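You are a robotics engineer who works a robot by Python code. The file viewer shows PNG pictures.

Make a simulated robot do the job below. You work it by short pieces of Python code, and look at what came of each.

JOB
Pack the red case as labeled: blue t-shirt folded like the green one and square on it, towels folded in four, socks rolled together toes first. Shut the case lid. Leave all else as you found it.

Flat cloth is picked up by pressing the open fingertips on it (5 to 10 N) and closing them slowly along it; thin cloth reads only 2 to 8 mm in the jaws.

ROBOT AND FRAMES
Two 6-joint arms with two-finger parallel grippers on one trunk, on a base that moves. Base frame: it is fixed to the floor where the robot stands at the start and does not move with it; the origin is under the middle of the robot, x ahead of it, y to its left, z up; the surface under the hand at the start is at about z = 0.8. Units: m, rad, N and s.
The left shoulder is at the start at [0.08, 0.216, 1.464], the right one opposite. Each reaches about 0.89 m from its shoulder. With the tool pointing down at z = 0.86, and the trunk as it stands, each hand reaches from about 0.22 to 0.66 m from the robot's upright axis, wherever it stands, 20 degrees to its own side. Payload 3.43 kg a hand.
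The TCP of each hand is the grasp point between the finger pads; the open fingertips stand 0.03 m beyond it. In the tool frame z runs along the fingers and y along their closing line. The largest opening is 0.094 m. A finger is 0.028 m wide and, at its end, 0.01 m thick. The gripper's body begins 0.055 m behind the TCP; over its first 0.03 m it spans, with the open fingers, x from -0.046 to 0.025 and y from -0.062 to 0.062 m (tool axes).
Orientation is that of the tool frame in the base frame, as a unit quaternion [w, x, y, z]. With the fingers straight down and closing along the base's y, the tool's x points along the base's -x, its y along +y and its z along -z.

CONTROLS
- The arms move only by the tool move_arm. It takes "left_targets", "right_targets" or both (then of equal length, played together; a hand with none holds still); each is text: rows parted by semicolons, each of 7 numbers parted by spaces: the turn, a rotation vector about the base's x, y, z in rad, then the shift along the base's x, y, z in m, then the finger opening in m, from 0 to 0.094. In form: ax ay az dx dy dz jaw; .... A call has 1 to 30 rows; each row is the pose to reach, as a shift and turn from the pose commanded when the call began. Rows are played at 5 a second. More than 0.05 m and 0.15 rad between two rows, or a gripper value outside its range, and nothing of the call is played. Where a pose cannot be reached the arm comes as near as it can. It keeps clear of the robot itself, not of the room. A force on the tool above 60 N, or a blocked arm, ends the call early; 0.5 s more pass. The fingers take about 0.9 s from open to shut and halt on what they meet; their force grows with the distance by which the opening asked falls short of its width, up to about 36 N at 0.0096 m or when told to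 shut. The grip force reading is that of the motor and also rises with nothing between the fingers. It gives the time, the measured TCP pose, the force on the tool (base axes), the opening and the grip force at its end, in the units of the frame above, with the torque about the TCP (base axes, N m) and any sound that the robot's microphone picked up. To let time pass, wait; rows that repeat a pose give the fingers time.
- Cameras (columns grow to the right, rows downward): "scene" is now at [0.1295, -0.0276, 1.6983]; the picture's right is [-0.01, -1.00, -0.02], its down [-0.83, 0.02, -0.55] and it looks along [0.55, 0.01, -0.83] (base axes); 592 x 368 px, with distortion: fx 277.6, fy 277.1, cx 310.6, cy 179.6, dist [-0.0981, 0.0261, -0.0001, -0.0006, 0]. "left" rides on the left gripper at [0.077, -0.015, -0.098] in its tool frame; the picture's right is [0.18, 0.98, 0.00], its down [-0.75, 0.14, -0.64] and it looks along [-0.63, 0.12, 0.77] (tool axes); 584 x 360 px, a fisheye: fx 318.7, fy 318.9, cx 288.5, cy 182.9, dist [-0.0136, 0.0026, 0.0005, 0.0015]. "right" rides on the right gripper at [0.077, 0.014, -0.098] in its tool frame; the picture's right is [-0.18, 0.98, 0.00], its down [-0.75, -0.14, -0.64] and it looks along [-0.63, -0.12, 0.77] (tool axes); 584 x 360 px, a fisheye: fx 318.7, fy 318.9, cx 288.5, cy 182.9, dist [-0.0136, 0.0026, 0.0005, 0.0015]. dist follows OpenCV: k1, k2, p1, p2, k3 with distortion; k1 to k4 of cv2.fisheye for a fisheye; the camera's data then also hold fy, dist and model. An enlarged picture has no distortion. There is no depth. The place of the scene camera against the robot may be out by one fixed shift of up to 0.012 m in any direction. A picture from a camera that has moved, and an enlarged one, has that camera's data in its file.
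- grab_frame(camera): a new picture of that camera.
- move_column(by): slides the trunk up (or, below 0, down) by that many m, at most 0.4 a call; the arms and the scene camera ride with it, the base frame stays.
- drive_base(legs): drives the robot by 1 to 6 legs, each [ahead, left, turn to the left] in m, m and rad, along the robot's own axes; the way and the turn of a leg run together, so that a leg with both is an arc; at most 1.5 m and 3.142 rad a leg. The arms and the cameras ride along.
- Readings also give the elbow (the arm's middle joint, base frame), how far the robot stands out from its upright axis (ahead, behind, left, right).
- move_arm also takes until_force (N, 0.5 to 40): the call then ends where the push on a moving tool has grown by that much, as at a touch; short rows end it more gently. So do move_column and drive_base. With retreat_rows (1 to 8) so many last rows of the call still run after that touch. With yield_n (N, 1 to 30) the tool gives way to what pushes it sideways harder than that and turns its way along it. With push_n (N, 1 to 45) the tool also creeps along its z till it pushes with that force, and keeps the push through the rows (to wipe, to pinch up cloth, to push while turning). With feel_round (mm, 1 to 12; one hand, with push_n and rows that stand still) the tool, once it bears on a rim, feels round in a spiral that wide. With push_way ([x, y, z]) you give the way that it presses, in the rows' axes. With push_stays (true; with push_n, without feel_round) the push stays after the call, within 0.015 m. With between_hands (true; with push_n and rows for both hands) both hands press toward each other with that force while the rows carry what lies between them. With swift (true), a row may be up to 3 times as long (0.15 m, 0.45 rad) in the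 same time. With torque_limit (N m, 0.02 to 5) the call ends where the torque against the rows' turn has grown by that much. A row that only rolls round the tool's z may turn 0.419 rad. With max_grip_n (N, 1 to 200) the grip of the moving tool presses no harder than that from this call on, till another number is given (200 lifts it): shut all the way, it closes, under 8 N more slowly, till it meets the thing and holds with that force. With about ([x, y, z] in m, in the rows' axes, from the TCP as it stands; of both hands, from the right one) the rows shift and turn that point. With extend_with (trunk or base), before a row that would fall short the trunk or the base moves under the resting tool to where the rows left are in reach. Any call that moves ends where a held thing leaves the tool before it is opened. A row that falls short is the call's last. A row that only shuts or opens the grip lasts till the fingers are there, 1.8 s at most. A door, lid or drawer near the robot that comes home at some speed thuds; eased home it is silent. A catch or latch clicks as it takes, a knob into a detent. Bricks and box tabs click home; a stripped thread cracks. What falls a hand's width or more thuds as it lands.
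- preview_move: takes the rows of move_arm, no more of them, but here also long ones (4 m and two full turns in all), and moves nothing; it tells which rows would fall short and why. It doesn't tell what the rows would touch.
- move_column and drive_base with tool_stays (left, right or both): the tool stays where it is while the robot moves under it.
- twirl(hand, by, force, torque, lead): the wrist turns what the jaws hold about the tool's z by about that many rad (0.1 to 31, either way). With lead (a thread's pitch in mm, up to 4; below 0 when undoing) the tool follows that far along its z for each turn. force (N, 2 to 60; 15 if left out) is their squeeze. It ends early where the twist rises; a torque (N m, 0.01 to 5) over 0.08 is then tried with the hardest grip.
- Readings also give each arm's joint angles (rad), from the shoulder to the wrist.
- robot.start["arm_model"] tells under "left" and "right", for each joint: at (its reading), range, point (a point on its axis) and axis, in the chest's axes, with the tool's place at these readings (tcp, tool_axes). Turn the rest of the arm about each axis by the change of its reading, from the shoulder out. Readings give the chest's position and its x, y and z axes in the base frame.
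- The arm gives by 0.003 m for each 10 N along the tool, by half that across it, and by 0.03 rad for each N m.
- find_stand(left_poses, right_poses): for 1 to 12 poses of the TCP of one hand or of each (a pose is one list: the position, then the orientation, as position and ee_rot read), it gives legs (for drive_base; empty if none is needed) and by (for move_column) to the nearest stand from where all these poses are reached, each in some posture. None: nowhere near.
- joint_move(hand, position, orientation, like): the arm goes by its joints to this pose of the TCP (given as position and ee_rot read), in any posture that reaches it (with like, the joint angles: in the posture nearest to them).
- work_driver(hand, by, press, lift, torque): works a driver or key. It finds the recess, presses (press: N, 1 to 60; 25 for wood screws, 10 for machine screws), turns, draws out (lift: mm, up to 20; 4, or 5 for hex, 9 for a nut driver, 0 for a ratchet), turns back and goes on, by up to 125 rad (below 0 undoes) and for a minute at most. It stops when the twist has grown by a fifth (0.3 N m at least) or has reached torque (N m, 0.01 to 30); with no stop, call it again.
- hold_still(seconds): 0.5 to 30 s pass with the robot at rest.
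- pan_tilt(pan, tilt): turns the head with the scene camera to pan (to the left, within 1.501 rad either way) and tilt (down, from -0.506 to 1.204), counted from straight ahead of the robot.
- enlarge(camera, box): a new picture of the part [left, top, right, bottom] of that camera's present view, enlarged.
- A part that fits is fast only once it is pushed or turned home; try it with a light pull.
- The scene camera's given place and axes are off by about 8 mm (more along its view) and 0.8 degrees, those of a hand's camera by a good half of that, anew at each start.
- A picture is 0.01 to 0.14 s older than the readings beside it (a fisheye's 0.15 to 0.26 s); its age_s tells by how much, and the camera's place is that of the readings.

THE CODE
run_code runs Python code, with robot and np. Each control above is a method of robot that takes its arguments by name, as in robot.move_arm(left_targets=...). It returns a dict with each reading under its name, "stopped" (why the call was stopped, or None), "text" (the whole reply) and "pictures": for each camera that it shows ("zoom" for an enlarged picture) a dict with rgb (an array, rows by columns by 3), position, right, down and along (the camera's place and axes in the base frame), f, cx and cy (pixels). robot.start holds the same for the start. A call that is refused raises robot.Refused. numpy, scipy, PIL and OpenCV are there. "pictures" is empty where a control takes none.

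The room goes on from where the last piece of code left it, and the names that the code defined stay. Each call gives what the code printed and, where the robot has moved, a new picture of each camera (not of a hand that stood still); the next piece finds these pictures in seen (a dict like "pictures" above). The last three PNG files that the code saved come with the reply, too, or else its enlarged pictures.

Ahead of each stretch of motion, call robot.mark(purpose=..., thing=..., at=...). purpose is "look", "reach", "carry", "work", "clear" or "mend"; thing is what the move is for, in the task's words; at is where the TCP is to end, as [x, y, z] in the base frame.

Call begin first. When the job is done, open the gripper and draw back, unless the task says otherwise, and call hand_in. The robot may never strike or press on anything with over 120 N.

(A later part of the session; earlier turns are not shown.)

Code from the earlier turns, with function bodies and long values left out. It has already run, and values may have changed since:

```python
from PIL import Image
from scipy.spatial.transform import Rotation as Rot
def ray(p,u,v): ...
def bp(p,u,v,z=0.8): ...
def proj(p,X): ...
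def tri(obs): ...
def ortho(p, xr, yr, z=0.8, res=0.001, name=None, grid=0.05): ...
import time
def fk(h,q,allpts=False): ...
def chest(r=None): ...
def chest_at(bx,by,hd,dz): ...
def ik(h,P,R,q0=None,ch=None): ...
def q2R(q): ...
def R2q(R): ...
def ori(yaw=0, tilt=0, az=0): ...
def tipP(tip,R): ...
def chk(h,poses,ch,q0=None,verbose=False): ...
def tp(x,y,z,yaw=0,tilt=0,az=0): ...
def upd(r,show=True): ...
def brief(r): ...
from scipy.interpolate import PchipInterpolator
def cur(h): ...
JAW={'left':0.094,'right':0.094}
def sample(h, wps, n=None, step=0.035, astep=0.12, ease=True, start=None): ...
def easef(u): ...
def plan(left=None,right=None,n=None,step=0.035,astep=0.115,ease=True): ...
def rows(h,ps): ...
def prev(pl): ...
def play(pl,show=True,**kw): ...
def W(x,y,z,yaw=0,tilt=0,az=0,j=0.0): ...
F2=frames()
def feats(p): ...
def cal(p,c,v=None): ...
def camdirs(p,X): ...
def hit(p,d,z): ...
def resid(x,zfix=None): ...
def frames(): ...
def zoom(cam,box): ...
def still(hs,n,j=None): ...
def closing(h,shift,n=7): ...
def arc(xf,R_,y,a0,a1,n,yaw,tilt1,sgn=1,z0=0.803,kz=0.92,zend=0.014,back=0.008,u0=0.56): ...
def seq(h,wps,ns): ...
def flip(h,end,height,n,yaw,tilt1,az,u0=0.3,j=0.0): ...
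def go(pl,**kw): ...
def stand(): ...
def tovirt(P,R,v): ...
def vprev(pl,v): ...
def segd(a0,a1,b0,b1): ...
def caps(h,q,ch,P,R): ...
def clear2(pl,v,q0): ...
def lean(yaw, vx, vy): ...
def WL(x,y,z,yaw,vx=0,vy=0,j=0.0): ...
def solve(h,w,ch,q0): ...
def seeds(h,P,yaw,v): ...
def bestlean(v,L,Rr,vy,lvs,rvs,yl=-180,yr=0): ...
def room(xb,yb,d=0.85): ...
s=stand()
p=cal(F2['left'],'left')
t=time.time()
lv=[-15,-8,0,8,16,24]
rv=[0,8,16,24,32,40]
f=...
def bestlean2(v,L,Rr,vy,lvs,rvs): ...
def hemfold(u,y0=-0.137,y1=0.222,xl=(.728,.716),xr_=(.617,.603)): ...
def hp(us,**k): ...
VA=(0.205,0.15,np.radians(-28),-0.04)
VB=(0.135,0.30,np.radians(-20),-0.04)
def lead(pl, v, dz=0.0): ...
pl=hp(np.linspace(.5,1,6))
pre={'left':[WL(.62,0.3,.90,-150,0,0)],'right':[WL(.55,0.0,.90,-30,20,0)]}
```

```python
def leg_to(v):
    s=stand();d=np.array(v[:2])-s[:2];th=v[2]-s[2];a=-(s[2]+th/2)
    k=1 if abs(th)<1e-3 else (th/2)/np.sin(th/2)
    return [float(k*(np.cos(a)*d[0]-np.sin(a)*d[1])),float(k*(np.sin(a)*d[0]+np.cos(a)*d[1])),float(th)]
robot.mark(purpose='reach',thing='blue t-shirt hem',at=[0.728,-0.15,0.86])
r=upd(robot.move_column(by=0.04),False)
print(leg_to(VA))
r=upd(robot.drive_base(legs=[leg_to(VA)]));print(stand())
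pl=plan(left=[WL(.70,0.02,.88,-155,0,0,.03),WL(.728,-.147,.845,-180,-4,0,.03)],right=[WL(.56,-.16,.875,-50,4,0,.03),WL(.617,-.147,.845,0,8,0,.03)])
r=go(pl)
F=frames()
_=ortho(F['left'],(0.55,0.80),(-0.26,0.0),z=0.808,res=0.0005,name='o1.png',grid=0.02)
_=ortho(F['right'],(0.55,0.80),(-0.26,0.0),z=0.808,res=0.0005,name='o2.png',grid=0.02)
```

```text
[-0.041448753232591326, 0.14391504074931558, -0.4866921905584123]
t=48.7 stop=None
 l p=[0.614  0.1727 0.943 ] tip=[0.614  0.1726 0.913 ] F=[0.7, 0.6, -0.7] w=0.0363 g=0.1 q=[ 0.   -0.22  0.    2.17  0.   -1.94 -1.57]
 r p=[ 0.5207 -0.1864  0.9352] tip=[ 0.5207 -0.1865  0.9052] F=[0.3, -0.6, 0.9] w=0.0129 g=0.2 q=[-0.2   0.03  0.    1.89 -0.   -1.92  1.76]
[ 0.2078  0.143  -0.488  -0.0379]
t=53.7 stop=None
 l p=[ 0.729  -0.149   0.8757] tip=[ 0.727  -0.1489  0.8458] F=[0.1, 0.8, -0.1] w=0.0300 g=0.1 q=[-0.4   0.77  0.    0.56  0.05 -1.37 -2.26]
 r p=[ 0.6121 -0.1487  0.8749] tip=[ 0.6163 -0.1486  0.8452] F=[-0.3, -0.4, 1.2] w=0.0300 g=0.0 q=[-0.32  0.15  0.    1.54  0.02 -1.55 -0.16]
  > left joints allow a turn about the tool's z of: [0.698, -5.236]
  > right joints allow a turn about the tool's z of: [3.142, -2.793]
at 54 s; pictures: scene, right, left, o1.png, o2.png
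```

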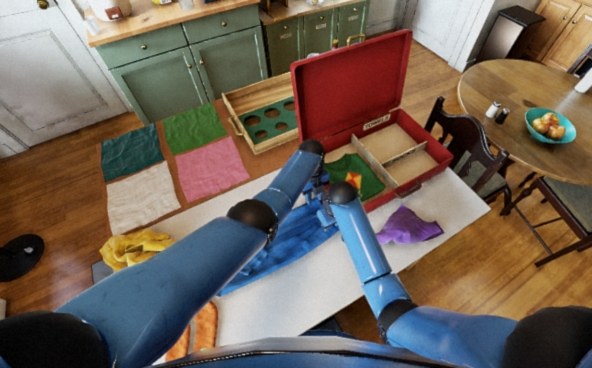

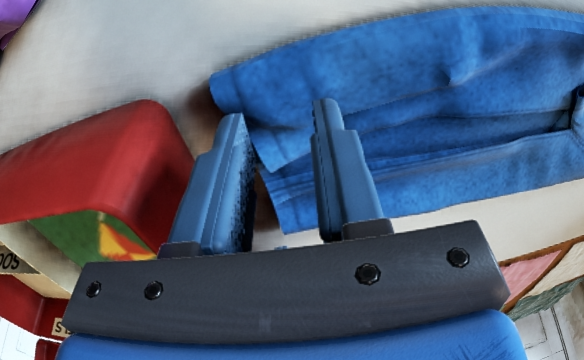

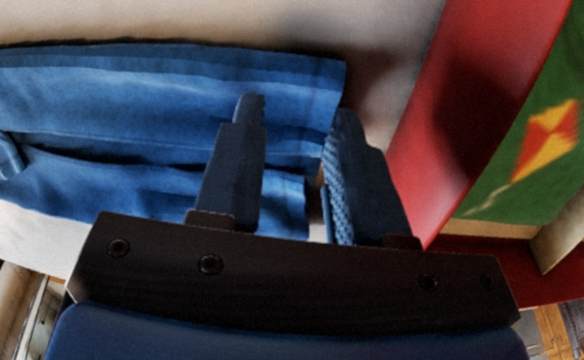

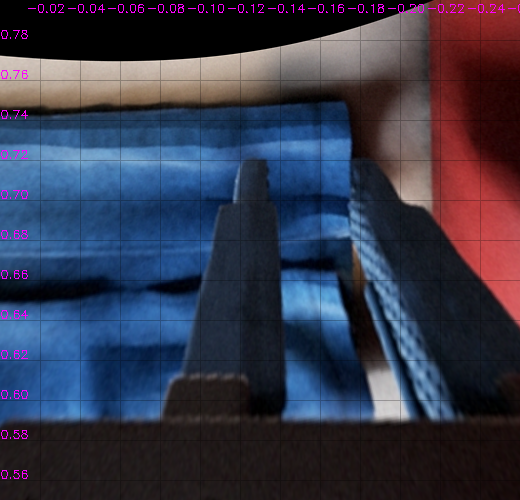

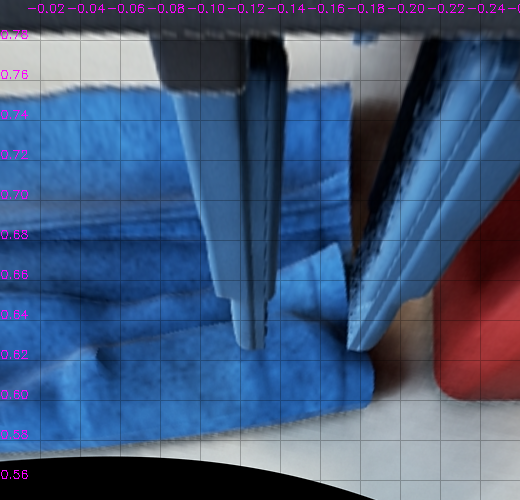

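```python
def closing(h,shift,n=7):
    P,R=cur(h);j0=JAW[h]
    js=list(np.linspace(j0,0.010,n)[1:])+[0.0,0.0,0.0]
    return [(P+np.array(shift)*min((i+1)/n,1),R,j) for i,j in enumerate(js)]
r=go(plan(left=[WL(.729,-.148,.806,-180,-4,0,.036)],right=[WL(.617,-.153,.807,0,8,0,.036)],n=3),show=False)
r=play(still(['left','right'],6),push_n=7)
robot.mark(purpose='work',thing='blue t-shirt: fold the hem up to the collar',at=[0.716,0.23,0.86])
r=play({h:closing(h,[0,0.014,0]) for h in ['left','right']},push_n=7)
```

```text
NOT PLAYED: left hand would fall short: row 2, 3 (row 2: the arm is stretched; short by 0.007 m and 0.0 rad; the last pose is in reach with the trunk moved by -0.15 m; with extend_with the robot looks for a place from which the rows are in reach)
Traceback (most recent call last):
  File "code40", line 6, in <module>
    r=go(plan(left=[WL(.729,-.148,.806,-180,-4,0,.036)],right=[WL(.617,-.153,.807,0,8,0,.036)],n=3),show=False)
  File "code31", line 5, in go
    print('NOT PLAYED:',q['text']); raise RuntimeError('preview')
                                    ^^^^^^^^^^^^^^^^^^^^^^^^^^^^^
RuntimeError: preview
at 54 s; pictures: scene
```

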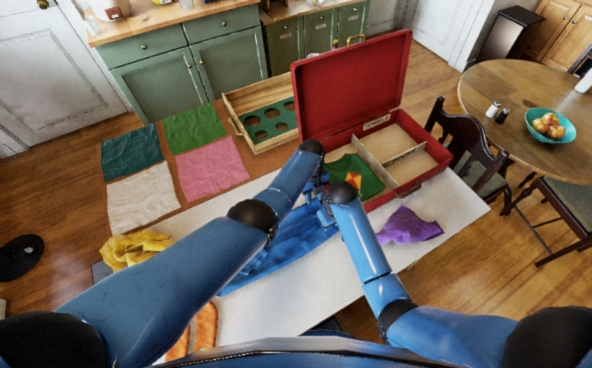

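```python
r=upd(robot.move_column(by=-0.028),False)
r=go(plan(left=[WL(.729,-.148,.806,-180,-3,0,.036)],right=[WL(.617,-.153,.807,0,8,0,.036)],n=2),show=False)
r=play(still(['left','right'],6),push_n=7)
robot.mark(purpose='work',thing='blue t-shirt: fold the hem up to the collar',at=[0.716,0.23,0.86])
r=play({h:closing(h,[0,0.014,0]) for h in ['left','right']},push_n=7)
```

```text
t=57.0 stop=None
 l p=[ 0.7307 -0.1481  0.8349] tip=[ 0.7291 -0.1483  0.8049] F=[-2.8, 1.7, 6.6] w=0.0363 g=0.1 q=[-0.4   0.8   0.    0.44  0.05 -1.27 -2.27]
 r p=[ 0.6126 -0.1528  0.8353] tip=[ 0.6169 -0.1527  0.8056] F=[-1.5, -0.7, 6.3] w=0.0355 g=0.2 q=[-0.31  0.16  0.    1.49  0.03 -1.51 -0.17]
  > left joints allow a turn about the tool's z of: [0.698, -5.236]
  > right joints allow a turn about the tool's z of: [3.142, -2.793]
t=59.1 stop=None
 l p=[ 0.7305 -0.1357  0.8346] tip=[ 0.7289 -0.1359  0.8046] F=[-0.7, 0.2, 5.8] w=0.0041 g=35.9 q=[-0.39  0.72  0.    0.6   0.04 -1.35 -2.28]
 r p=[ 0.6133 -0.1389  0.8352] tip=[ 0.6176 -0.139   0.8055] F=[0.1, -2.4, 6.4] w=0.0037 g=10.3 q=[-0.35  0.15  0.    1.5   0.02 -1.51 -0.14]
  > left joints allow a turn about the tool's z of: [0.698, -5.236]
  > right joints allow a turn about the tool's z of: [3.142, -2.793]
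at 59 s; pictures: scene, right, left
```

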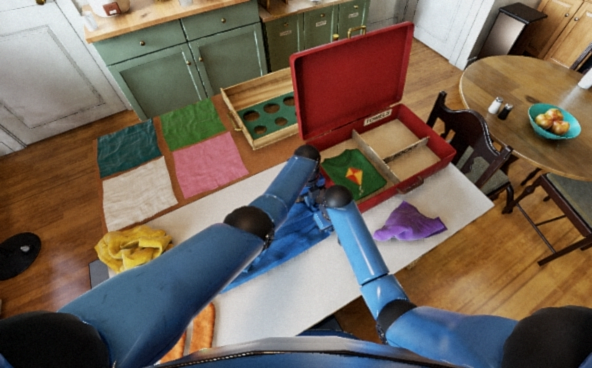

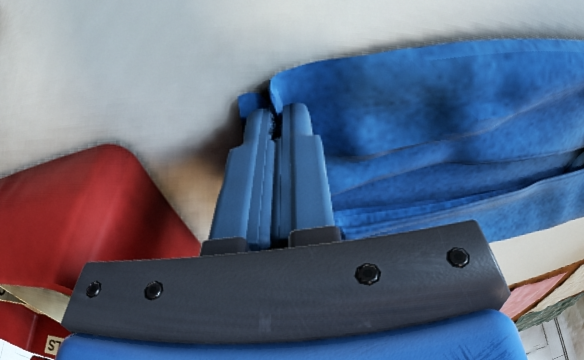

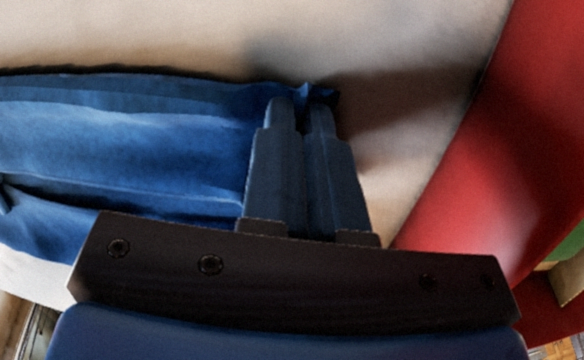

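```python
HK=dict(y0=-0.137,y1=0.222,xl=(.729,.716),xr_=(.6175,.603))
pl=hp([0.40*easef((i+1)/9) for i in range(9)],**HK)
r=go(pl)
print(stand())
z=zoom('scene',[190,150,400,320]);Image.fromarray(z['rgb']).save('z1.png')
```

```text
t=61.3 stop=None
 l p=[0.7247 0.004  0.9791] tip=[0.7243 0.0005 0.9493] F=[-0.1, -0.6, -0.7] w=0.0041 g=36.7 q=[-0.18  0.3   0.    1.75  0.11 -2.   -2.44]
 r p=[0.5999 0.0026 0.9772] tip=[ 0.6115 -0.0008  0.9497] F=[-0.5, -0.4, 0.3] w=0.0037 g=9.5 q=[-0.79  0.07  0.    2.   -0.23 -1.72  0.2 ]
  > left joints allow a turn about the tool's z of: [0.524, -5.411]
  > right joints allow a turn about the tool's z of: [1.047, -3.142]
[ 0.2079  0.1435 -0.488  -0.0659]
at 62 s; pictures: scene, right, left, z1.png
```

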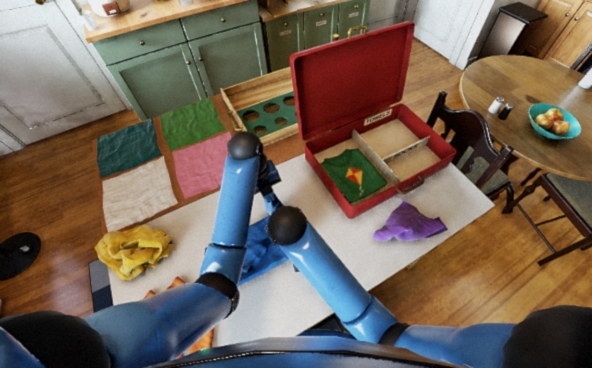

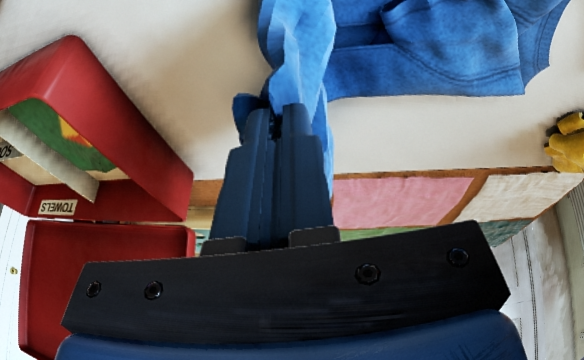

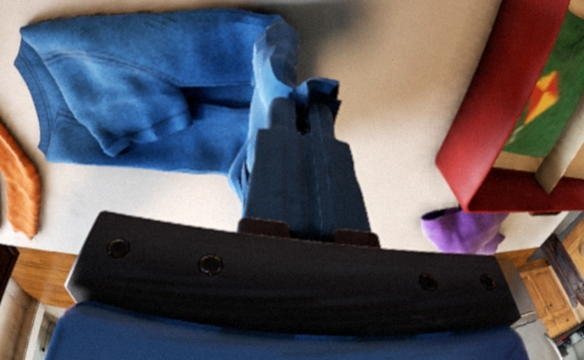

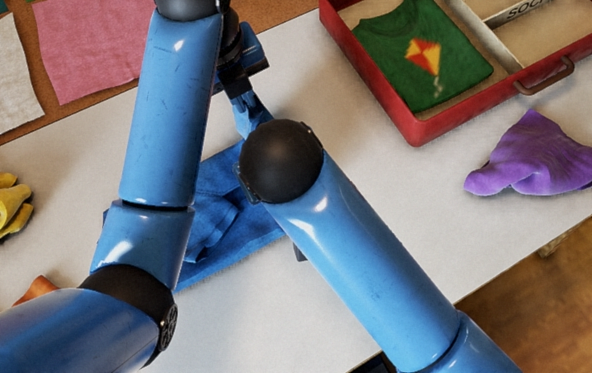

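```python
VB=(0.14,0.288,np.radians(-21),stand()[3])
us=[0.40+0.6*easef((i+1)/13) for i in range(13)]
pl=hp(us,**HK)
print(vprev({h:[hemfold(0.4,**HK)[h]]+pl[h] for h in pl},VB))
r=upd(robot.drive_base(legs=[leg_to(VB)],tool_stays='both'));print(stand())
F=frames()
_=ortho(F['left'],(0.53,0.80),(-0.05,0.3),z=0.808,res=0.0005,name='o1.png',grid=0.02)
q=prev(pl)
```

```text
every row is in reach
t=65.5 stop=None
 l p=[0.726  0.0029 0.9789] tip=[ 0.7255 -0.0007  0.9491] F=[0.6, 0.5, 0.5] w=0.0041 g=36.2 q=[-0.42  0.85  0.    0.81  0.1  -1.59 -2.36]
 r p=[0.6016 0.0021 0.9767] tip=[ 0.6132 -0.0014  0.9493] F=[0.4, -1.3, 0.5] w=0.0037 g=9.7 q=[-0.28  0.14  0.    1.92 -0.08 -1.65 -0.14]
[ 0.1411  0.2879 -0.369  -0.0659]
PREVIEW every row is in reach
at 66 s; pictures: scene, o1.png
```

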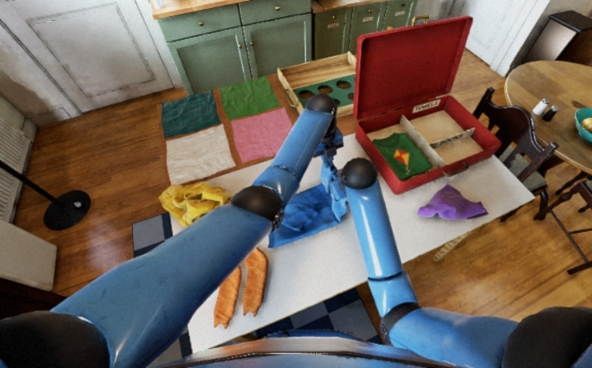

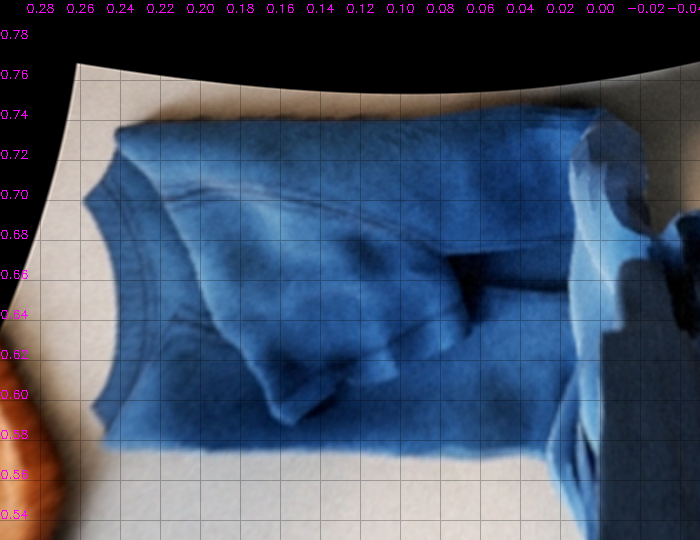

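```python
HK2=dict(y0=-0.130,y1=0.210,xl=(.729,.717),xr_=(.6175,.601))
pl=hp(us,**HK2)
r=go(pl)
F=frames()
_=ortho(F['left'],(0.53,0.80),(-0.05,0.3),z=0.815,res=0.0005,name='o1.png',grid=0.02)
_=ortho(F['right'],(0.53,0.80),(-0.05,0.3),z=0.815,res=0.0005,name='o2.png',grid=0.02)
_=ortho(zoom('scene',[230,160,400,290]),(0.53,0.80),(-0.05,0.3),z=0.812,res=0.0005,name='o3.png',grid=0.02)
```

```text
t=69.2 stop=None
 l p=[0.719  0.2227 0.8594] tip=[0.7168 0.2115 0.8316] F=[-0.3, -0.5, -0.6] w=0.0041 g=36.2 q=[ 0.01  0.33  0.    1.3   0.38 -1.56 -2.79]
 r p=[0.5845 0.22   0.8538] tip=[0.6008 0.2106 0.8305] F=[0.4, -1.7, 0.0] w=0.0037 g=9.6 q=[-0.96  0.13  0.    1.45 -0.62 -1.3   0.56]
  > left joints allow a turn about the tool's z of: [0.175, -5.76]
  > right joints allow a turn about the tool's z of: [2.443, -3.491]
at 69 s; pictures: scene, right, left, o1.png, o2.png, o3.png
```

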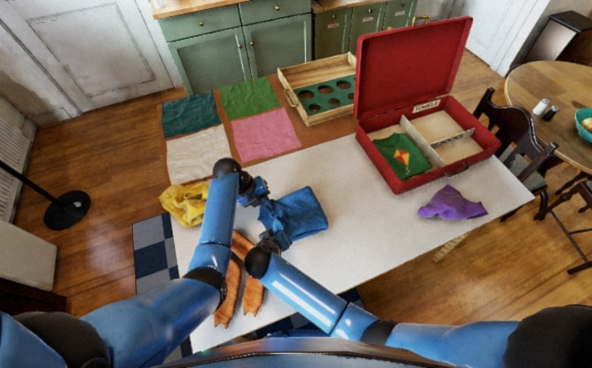

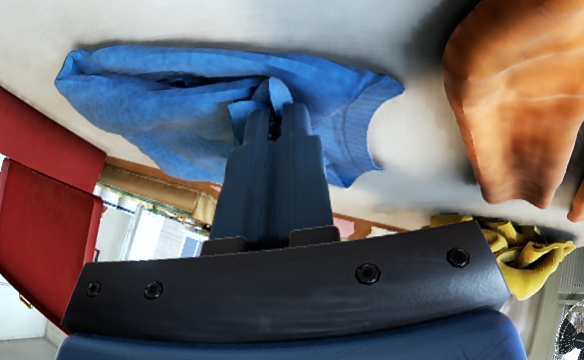

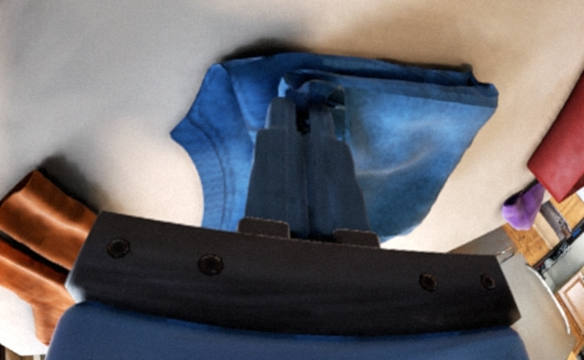

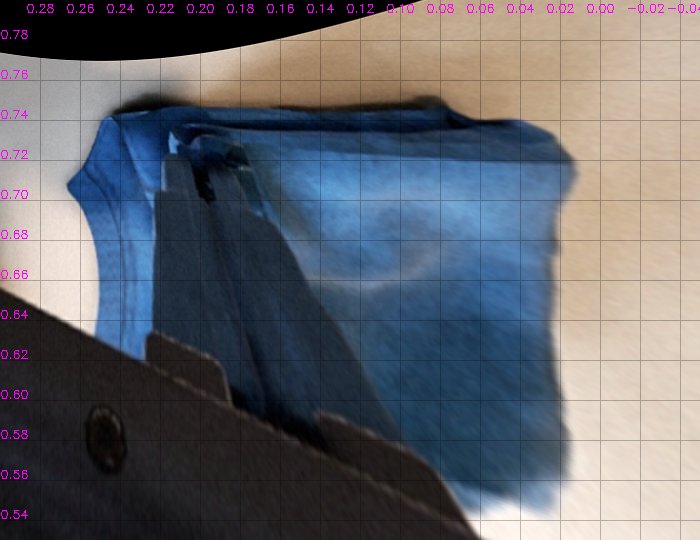

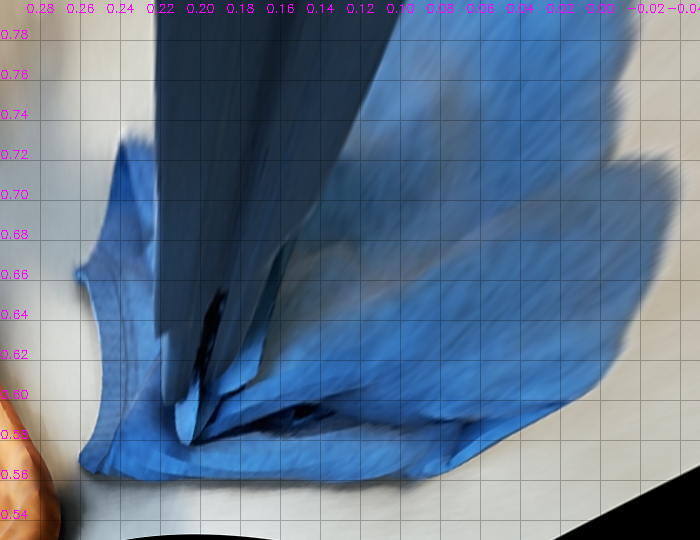

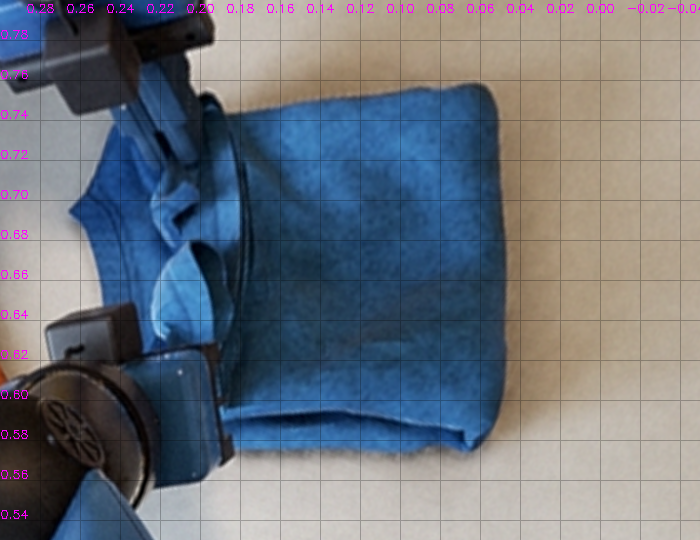

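```python
robot.mark(purpose='clear',thing='blue t-shirt',at=[0.72,0.06,0.89])
pl={'left':seq('left',[WL(.717,.218,.826,-180,-4,-20,.030),WL(.717,.232,.845,-180,-4,-12,.034),WL(.72,.19,.885,-180,-4,-4,.04),WL(.722,.065,.865,-180,-5,0,.044)],[3,2,2,5]),
    'right':seq('right',[WL(.601,.218,.826,0,33,-20,.030),WL(.601,.232,.845,0,32,-12,.034),WL(.601,.19,.885,0,26,-4,.04),WL(.602,.065,.865,0,10,0,.044)],[3,2,2,5])}
r=go(pl)
F=frames();ZS=zoom('scene',[230,160,400,290])
_=ortho(F['left'],(0.53,0.80),(-0.05,0.3),z=0.815,res=0.0005,name='o1.png',grid=0.02)
_=ortho(F['right'],(0.53,0.80),(-0.05,0.3),z=0.815,res=0.0005,name='o2.png',grid=0.02)
_=ortho(ZS,(0.53,0.80),(-0.05,0.3),z=0.812,res=0.0005,name='o3.png',grid=0.02)
```

```text
t=72.2 stop=None
 l p=[0.7236 0.0651 0.8943] tip=[0.7211 0.065  0.8644] F=[0.1, 0.5, -0.1] w=0.0429 g=0.0 q=[-0.36  0.82  0.    0.61  0.06 -1.49 -2.42]
 r p=[0.5965 0.0649 0.8946] tip=[0.6018 0.0649 0.8651] F=[-0.9, -0.3, 0.8] w=0.0429 g=0.0 q=[-0.38  0.19  0.    1.63 -0.   -1.65  0.  ]
  > left joints allow a turn about the tool's z of: [0.524, -5.411]
  > right joints allow a turn about the tool's z of: [2.967, -2.967]
at 72 s; pictures: scene, right, left, o1.png, o2.png, o3.png
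```

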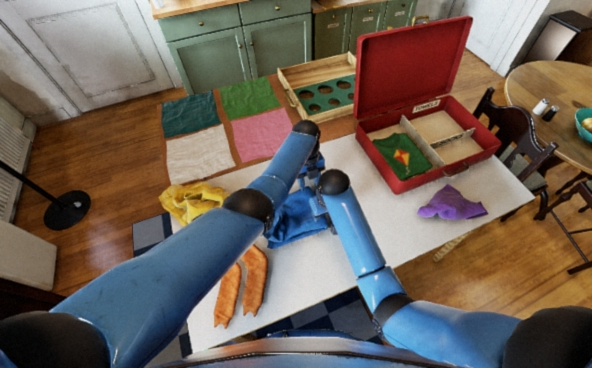

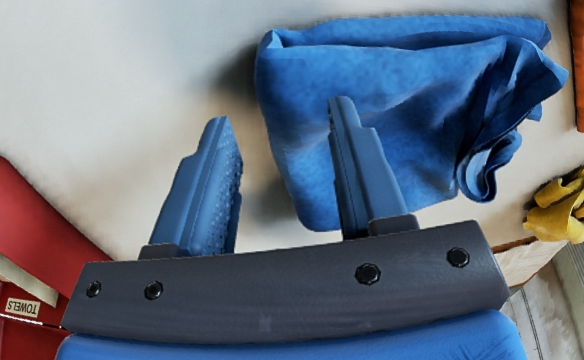

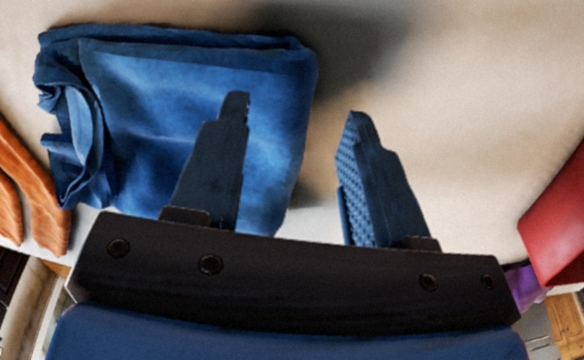

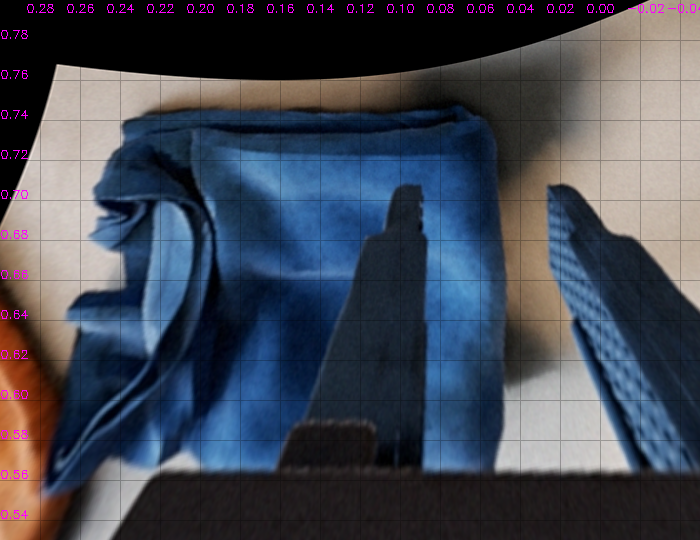

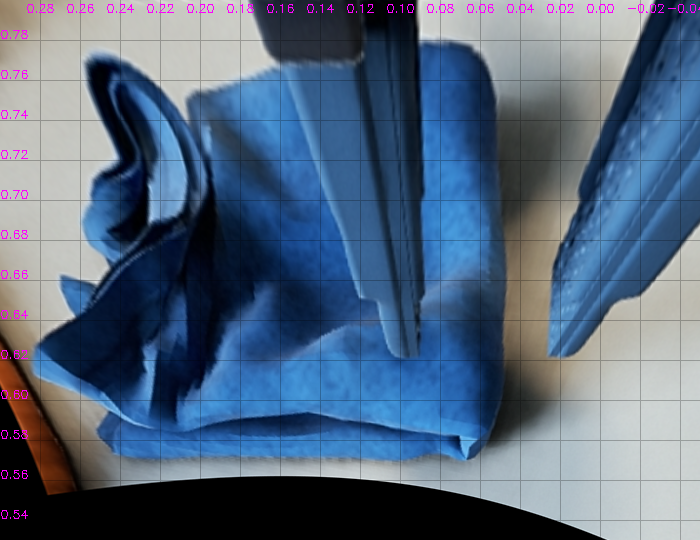

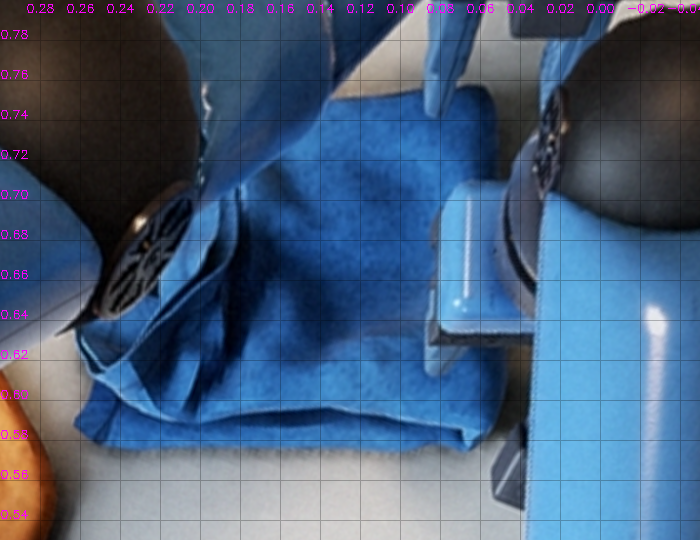

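```python
za=zoom('left',[10,10,210,220]);zb=zoom('right',[400,0,584,220]);zc=zoom('scene',[255,180,345,255])
for z,n in [(za,'z1'),(zb,'z2'),(zc,'z3')]: Image.fromarray(z['rgb']).save(n+'.png')
```

```text
at 72 s; pictures: z1.png, z2.png, z3.png
```

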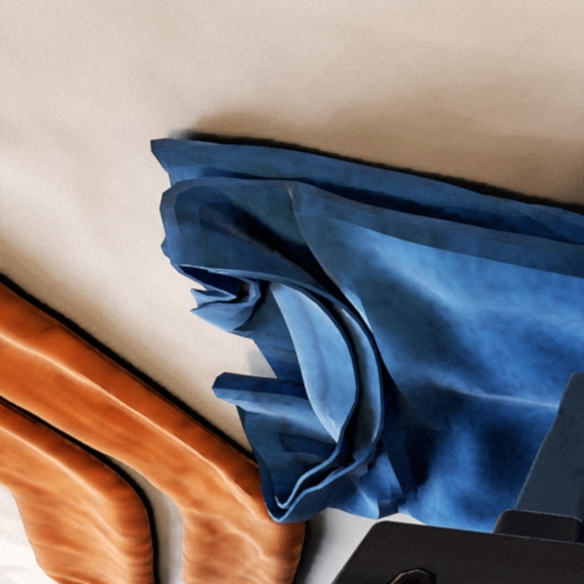

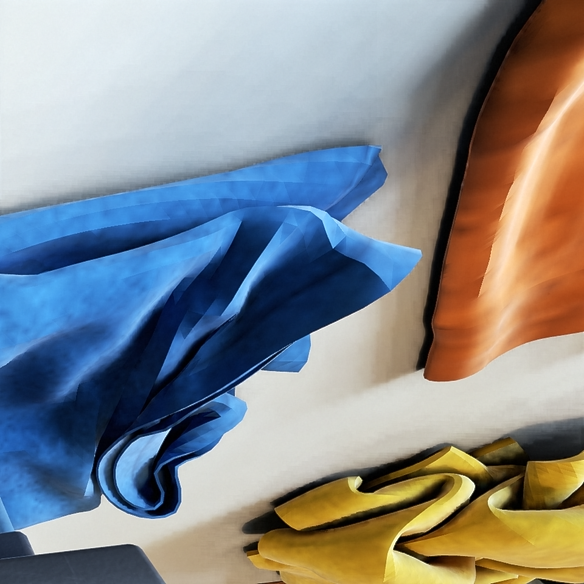

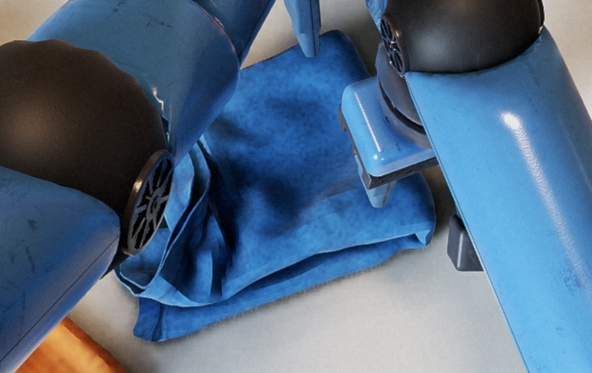

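```python
robot.mark(purpose='work',thing='blue t-shirt: smooth the hem down',at=[0.67,0.26,0.852])
pl=plan(left=[WL(.705,.13,.865,-180,0,-8,.02),WL(.672,.168,.832,-180,0,-14,.013)],right=[WL(.603,.064,.83,0,10,0,.044),WL(.603,.064,.809,0,10,0,.044)],n=6)
r=go(pl)
```

```text
t=73.8 stop=None
 l p=[0.6721 0.1751 0.8613] tip=[0.6721 0.1679 0.8322] F=[1.6, 1.9, -0.4] w=0.0148 g=0.1 q=[-0.2   0.26  0.    1.42  0.21 -1.56 -2.57]
 r p=[0.5979 0.0643 0.8399] tip=[0.603  0.0643 0.8103] F=[-0.6, -0.8, 3.4] w=0.0429 g=0.1 q=[-0.37  0.19  0.    1.46  0.   -1.48  0.01]
  > left joints allow a turn about the tool's z of: [0.349, -5.585]
  > right joints allow a turn about the tool's z of: [2.967, -2.967]
at 74 s; pictures: scene, right, left
```

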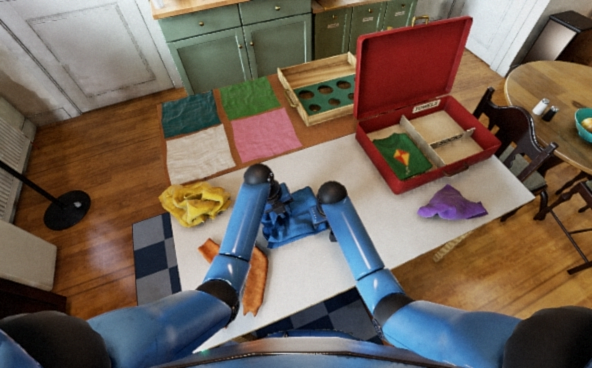

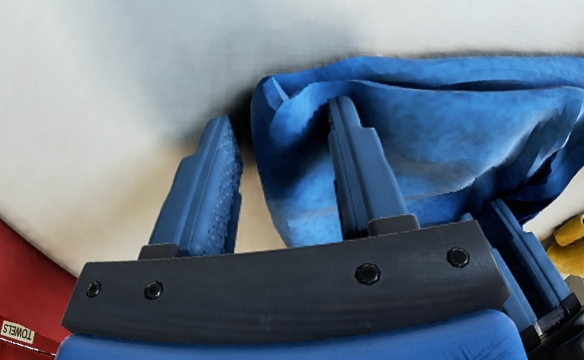

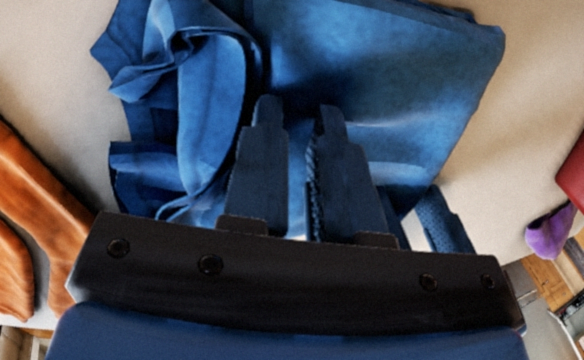

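```python
pl={'left':seq('left',[WL(.668,.215,.826,-180,-4,-14,.013),WL(.668,.265,.820,-180,-4,-10,.013),WL(.69,.255,.875,-180,-4,-5,.02)],[4,4,3])}
r=go(pl)
F=frames()
_=ortho(F['left'],(0.53,0.80),(-0.0,0.35),z=0.815,res=0.0005,name='o1.png',grid=0.02)
zb=zoom('right',[380,20,584,260]);Image.fromarray(zb['rgb']).save('z2.png')
_=ortho(zoom('scene',[230,160,400,290]),(0.53,0.80),(-0.0,0.35),z=0.812,res=0.0005,name='o3.png',grid=0.02)
```

```text
t=77.1 stop=None
 l p=[0.6923 0.2568 0.9049] tip=[0.6901 0.2542 0.8751] F=[0.1, 2.8, 1.2] w=0.0207 g=0.0 q=[-0.06  0.29  0.    1.54  0.11 -1.85 -2.68]
 r p=[0.598  0.0643 0.8395] tip=[0.6031 0.0644 0.8099] F=[-0.7, -0.5, 4.0] w=0.0429 g=0.1 q=[-0.37  0.19  0.    1.46  0.   -1.48  0.01]
  > left joints allow a turn about the tool's z of: [0.175, -5.585]
at 77 s; pictures: scene, left, o1.png, z2.png, o3.png
```

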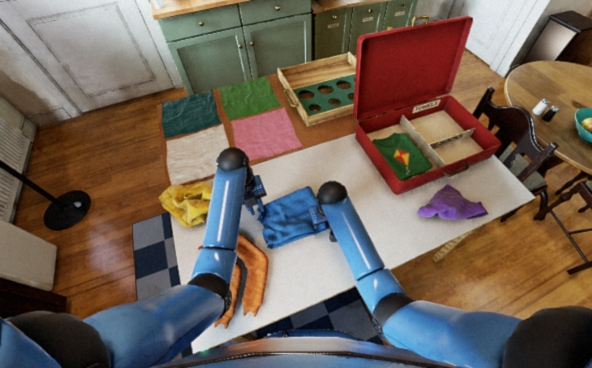

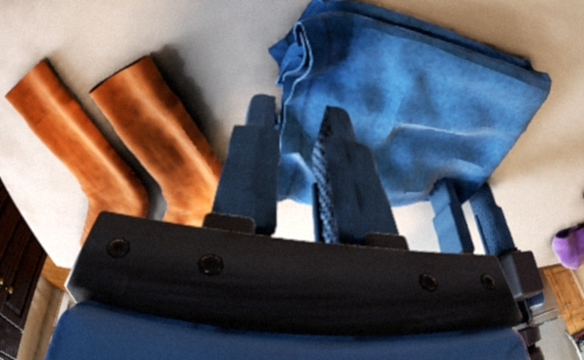

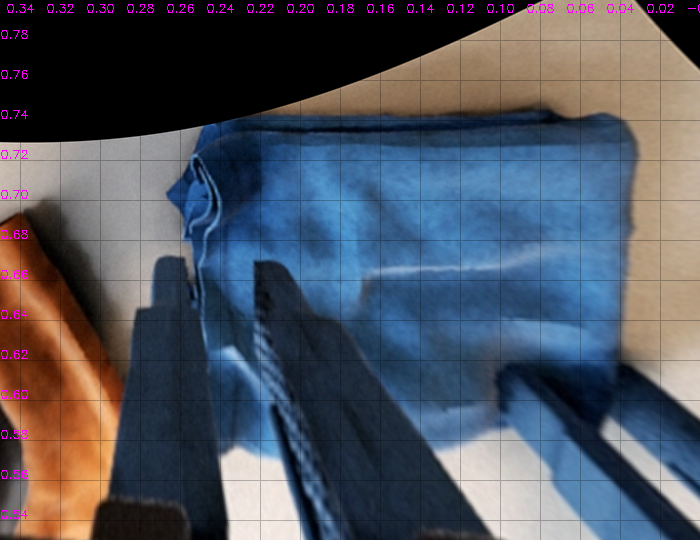

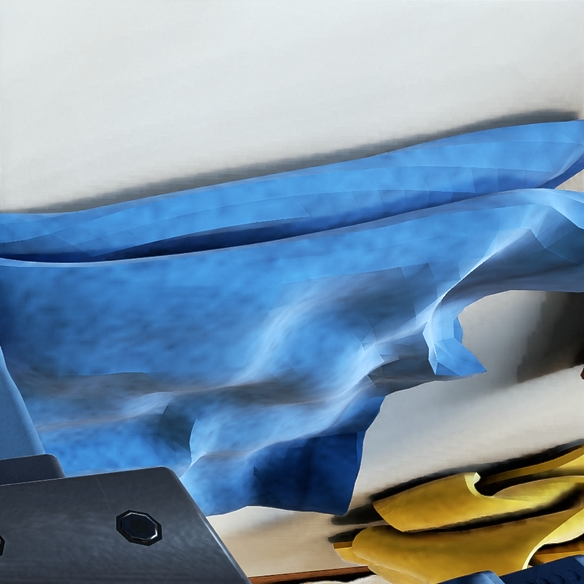

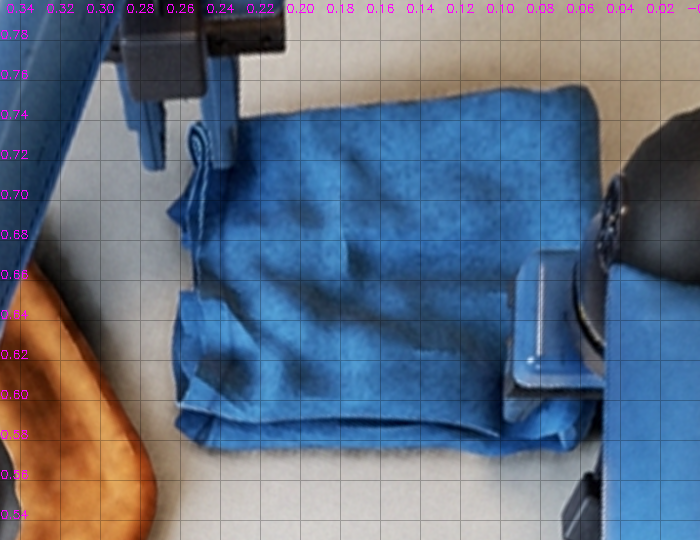

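```python
robot.mark(purpose='reach',thing='blue t-shirt, folded end',at=[0.724,0.068,0.84])
r=upd(robot.move_column(by=-0.045,tool_stays='both'))
pl=plan(left=[WL(.722,.09,.87,-180,-4,0,.044),WL(.723,.067,.845,-180,-4,0,.044),WL(.723,.067,.811,-180,-4,0,.044)],n=8)
r=go(pl)
```

```text
t=78.5 stop=None
 l p=[0.6926 0.2568 0.9051] tip=[0.6904 0.2542 0.8753] F=[0.3, 1.0, 0.4] w=0.0207 g=0.0 q=[-0.06  0.32  0.    1.64  0.12 -1.99 -2.67]
 r p=[0.598  0.0642 0.8398] tip=[0.6031 0.0643 0.8102] F=[-0.7, -0.8, 3.3] w=0.0429 g=0.0 q=[-0.37  0.2   0.    1.6   0.   -1.62  0.01]
t=80.7 stop=None
 l p=[0.7241 0.0677 0.8418] tip=[0.7222 0.0676 0.8119] F=[-0.8, 1.4, 4.2] w=0.0448 g=0.0 q=[-0.36  0.81  0.    0.6   0.04 -1.46 -2.43]
 r p=[0.5978 0.0642 0.8398] tip=[0.6029 0.0643 0.8102] F=[-0.4, -0.5, 3.5] w=0.0429 g=0.0 q=[-0.37  0.2   0.    1.6   0.   -1.62  0.01]
  > left joints allow a turn about the tool's z of: [0.524, -5.411]
at 81 s; pictures: scene, left
```

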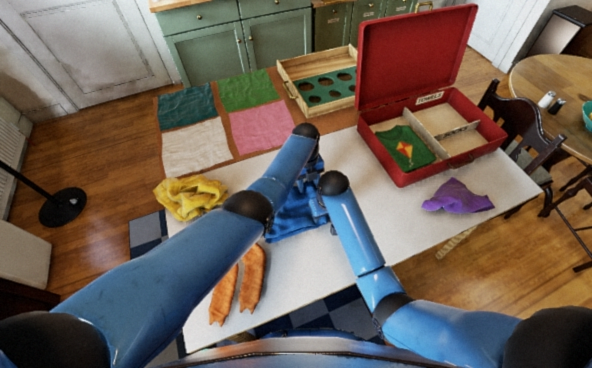

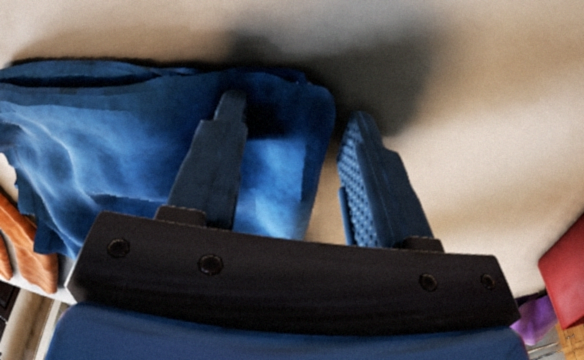

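```python
def scoop(h,yaw,vx,n=7,vy0=8):
    P,R=cur(h);j0=JAW[h];inner=P+0.03*R[:,2]+np.array([0,j0/2,0]);out=[]
    js=[j0,j0]+list(np.linspace(j0,0.014,n)[1:])+[0.0,0.0,0.0];vys=[vy0/2,vy0]+[vy0]*(n-1)+[vy0]*3
    for j,vy in zip(js,vys):
        w=max(j,0.009)/2;tip=inner-w*np.array([0,np.cos(np.radians(vy)),np.sin(np.radians(vy))])
        out.append(WL(*tip,yaw,vx,vy,j))
    return out
robot.mark(purpose='work',thing='blue t-shirt: pinch the fold',at=[0.724,0.08,0.84])
r=go({'left':scoop('left',-180,-4),'right':scoop('right',0,10)},push_n=6)
```

```text
NOT PLAYED: left hand would fall short: row 2, 5, 6 (row 2: the arm is stretched; short by 0.003 m and 0.052 rad; another posture of the arm reaches the last pose; with extend_with the robot looks for a place from which the rows are in reach)
Traceback (most recent call last):
  File "code50", line 10, in <module>
    r=go({'left':scoop('left',-180,-4),'right':scoop('right',0,10)},push_n=6)
  File "code31", line 5, in go
    print('NOT PLAYED:',q['text']); raise RuntimeError('preview')
                                    ^^^^^^^^^^^^^^^^^^^^^^^^^^^^^
RuntimeError: preview
at 81 s; pictures: scene
```

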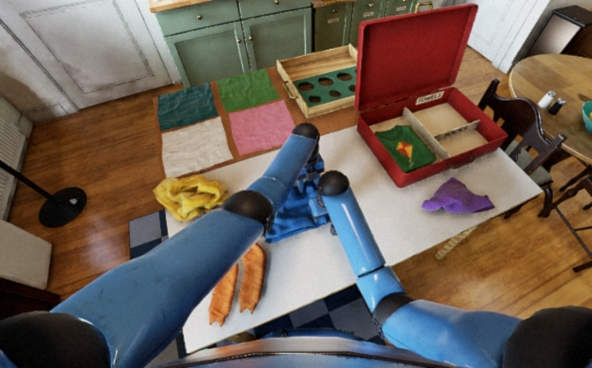

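```python
for vy,vx in [(6,-2),(5,-2),(4,-2),(3,-3)]:
    pl={'left':scoop('left',-180,vx,vy0=vy),'right':scoop('right',0,10,vy0=vy)}
    q=prev(pl)
    if 'every row' in q['text']: print(vy,vx);break
r=go(pl,push_n=6)
```

```text
PREVIEW every row is in reach
6 -2
t=83.1 stop=None
 l p=[0.7233 0.081  0.8404] tip=[0.7221 0.0842 0.8106] F=[-1.9, -0.6, 5.9] w=0.0078 g=32.8 q=[-0.38  0.82  0.    0.57 -0.05 -1.49 -2.39]
 r p=[0.5989 0.0788 0.8396] tip=[0.6042 0.0818 0.8102] F=[0.0, -2.2, 7.2] w=0.0081 g=34.0 q=[-0.36  0.2   0.    1.59  0.1  -1.61  0.01]
  > left joints allow a turn about the tool's z of: [0.524, -5.411]
  > right joints allow a turn about the tool's z of: [2.967, -2.967]
at 83 s; pictures: scene, right, left
```

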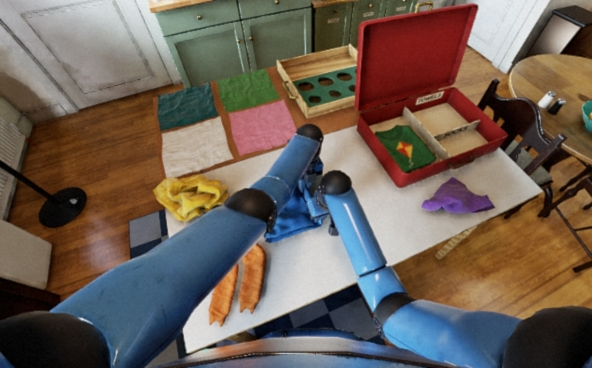

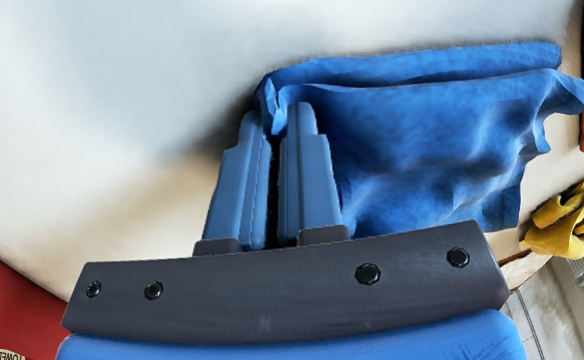

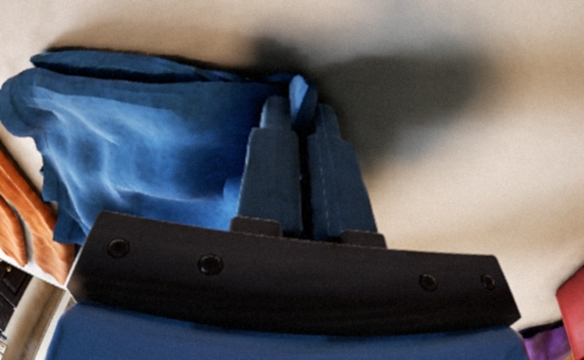

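```python
ZLID2=zoom('scene',[345,0,515,190])
robot.mark(purpose='carry',thing='blue t-shirt',at=[0.68,-0.27,0.87])
r=upd(robot.move_column(by=0.145),False);print(stand())
def tipof(h): P,R=cur(h);return P+0.03*R[:,2]
mid0=(tipof('left')+tipof('right'))/2;half=np.linalg.norm(tipof('left')-tipof('right'))/2;print(mid0,half)
def pair(mid,ang,fl,toe=(5,7),j=0.0,hf=None):
    # ang: heading (deg) that the shirt's front faces; fl: fingers lean toward it; toe: fingers lean toward each other
    hf=hf or half;Rz=Rot.from_rotvec([0,0,np.radians(ang)]).as_matrix();out={}
    for h,s,yaw,t in (('left',1,-90,toe[0]),('right',-1,90,toe[1])):
        R=Rz@Rot.from_rotvec([0,-np.radians(fl),0]).as_matrix()@lean(yaw,0,-s*t)
        out[h]=(tipP(np.array(mid)+Rz@[0,s*hf,0],R),R,j)
    return out
def pairpath(keys,n,j=0.0):
    K=np.array([list(k[0])+[k[1],k[2],k[3][0],k[3][1]] for k in keys],float);f=PchipInterpolator(np.linspace(0,1,len(K)),K)
    ps=[pair(v[:3],v[3],v[4],v[5:7],j) for v in f([easef((i+1)/n) for i in range(n)])]
    return {h:[p[h] for p in ps] for h in ['left','right']}
s=stand();hd=np.degrees(s[2]);m1=np.array([s[0]+0.52*np.cos(s[2]),s[1]+0.52*np.sin(s[2]),1.10])
pl=pairpath([(mid0,-90,-6,(2,10)),((*(mid0[:2]*.6+m1[:2]*.4),1.035),-72,10,(3,12)),(m1,hd,28,(5,7))],16)
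q=prev(pl)
z=zoom('scene',[200,100,420,300]);Image.fromarray(z['rgb']).save('z1.png');Image.fromarray(ZLID2['rgb']).save('z2.png')
```

```text
[ 0.141   0.2879 -0.369   0.034 ]
[0.663  0.0836 0.9516] 0.05913377363812877
PREVIEW every row is in reach
at 86 s; pictures: scene, right, left, z1.png, z2.png
```

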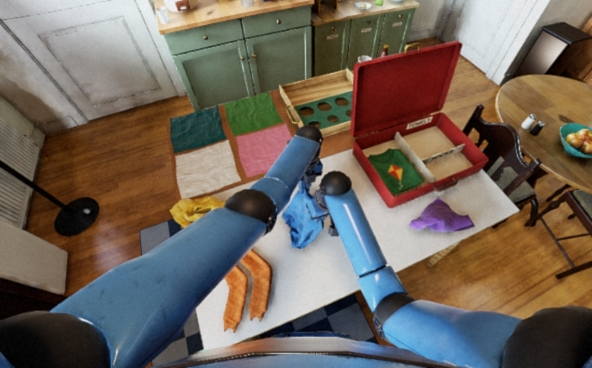

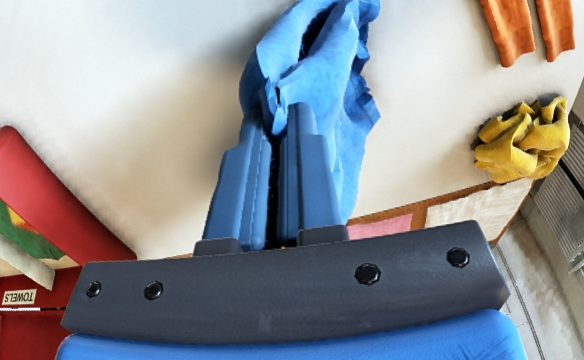

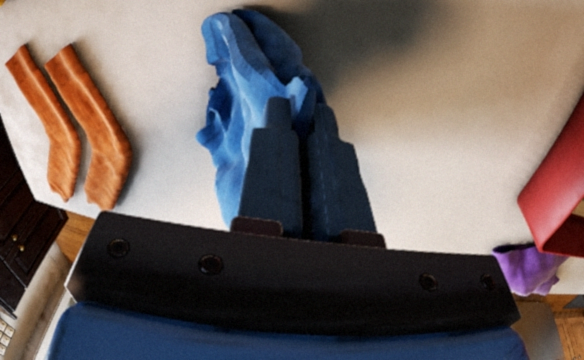

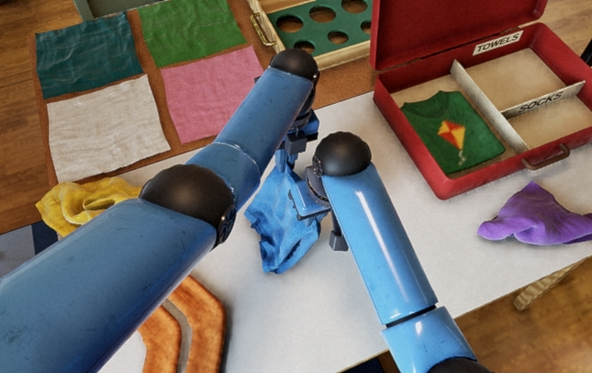

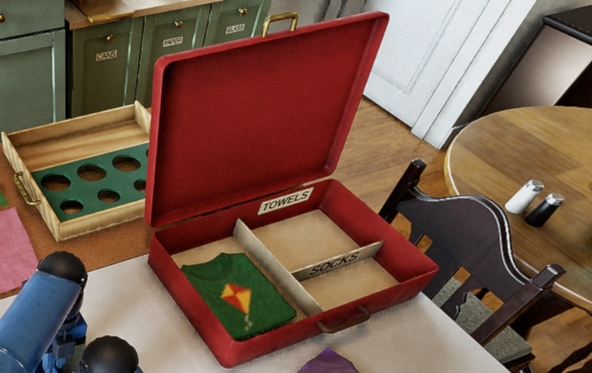

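```python
r=go(pl)
VC=(0.195,-0.33,0.0,stand()[3])
r=upd(robot.drive_base(legs=[leg_to(VC)]));print(stand())
F=frames()
z=zoom('scene',[200,100,420,300]);Image.fromarray(z['rgb']).save('z1.png')
ZLID3=zoom('scene',[200,40,440,200]);Image.fromarray(ZLID3['rgb']).save('z2.png')
```

```text
t=90.1 stop=None
 l p=[0.636  0.1626 1.127 ] tip=[0.6482 0.1552 1.1006] F=[0.8, -0.3, -1.0] w=0.0070 g=30.1 q=[-0.4   0.13  0.    2.08 -0.11 -1.73 -1.23]
 r p=[0.5898 0.0471 1.1265] tip=[0.6042 0.0454 1.1002] F=[-0.9, -0.7, -1.0] w=0.0074 g=31.6 q=[-0.36  0.11  0.    2.1  -0.05 -1.71 -1.26]
  > left joints allow a turn about the tool's z of: [1.745, -4.189]
  > right joints allow a turn about the tool's z of: [4.189, -1.745]
t=94.5 stop=None
 l p=[ 0.7045 -0.2621  1.1285] tip=[ 0.7187 -0.2646  1.1022] F=[0.6, 0.4, -1.1] w=0.0070 g=30.2 q=[-0.34  0.13  0.    2.08 -0.06 -1.72 -1.27]
 r p=[ 0.7038 -0.3862  1.1283] tip=[ 0.7178 -0.3824  1.1021] F=[-0.2, -0.7, -0.4] w=0.0074 g=31.6 q=[-0.4   0.15  0.    2.06 -0.08 -1.72 -1.24]
[ 0.1979 -0.3209  0.009   0.0298]
at 97 s; pictures: scene, right, left, z1.png, z2.png
```

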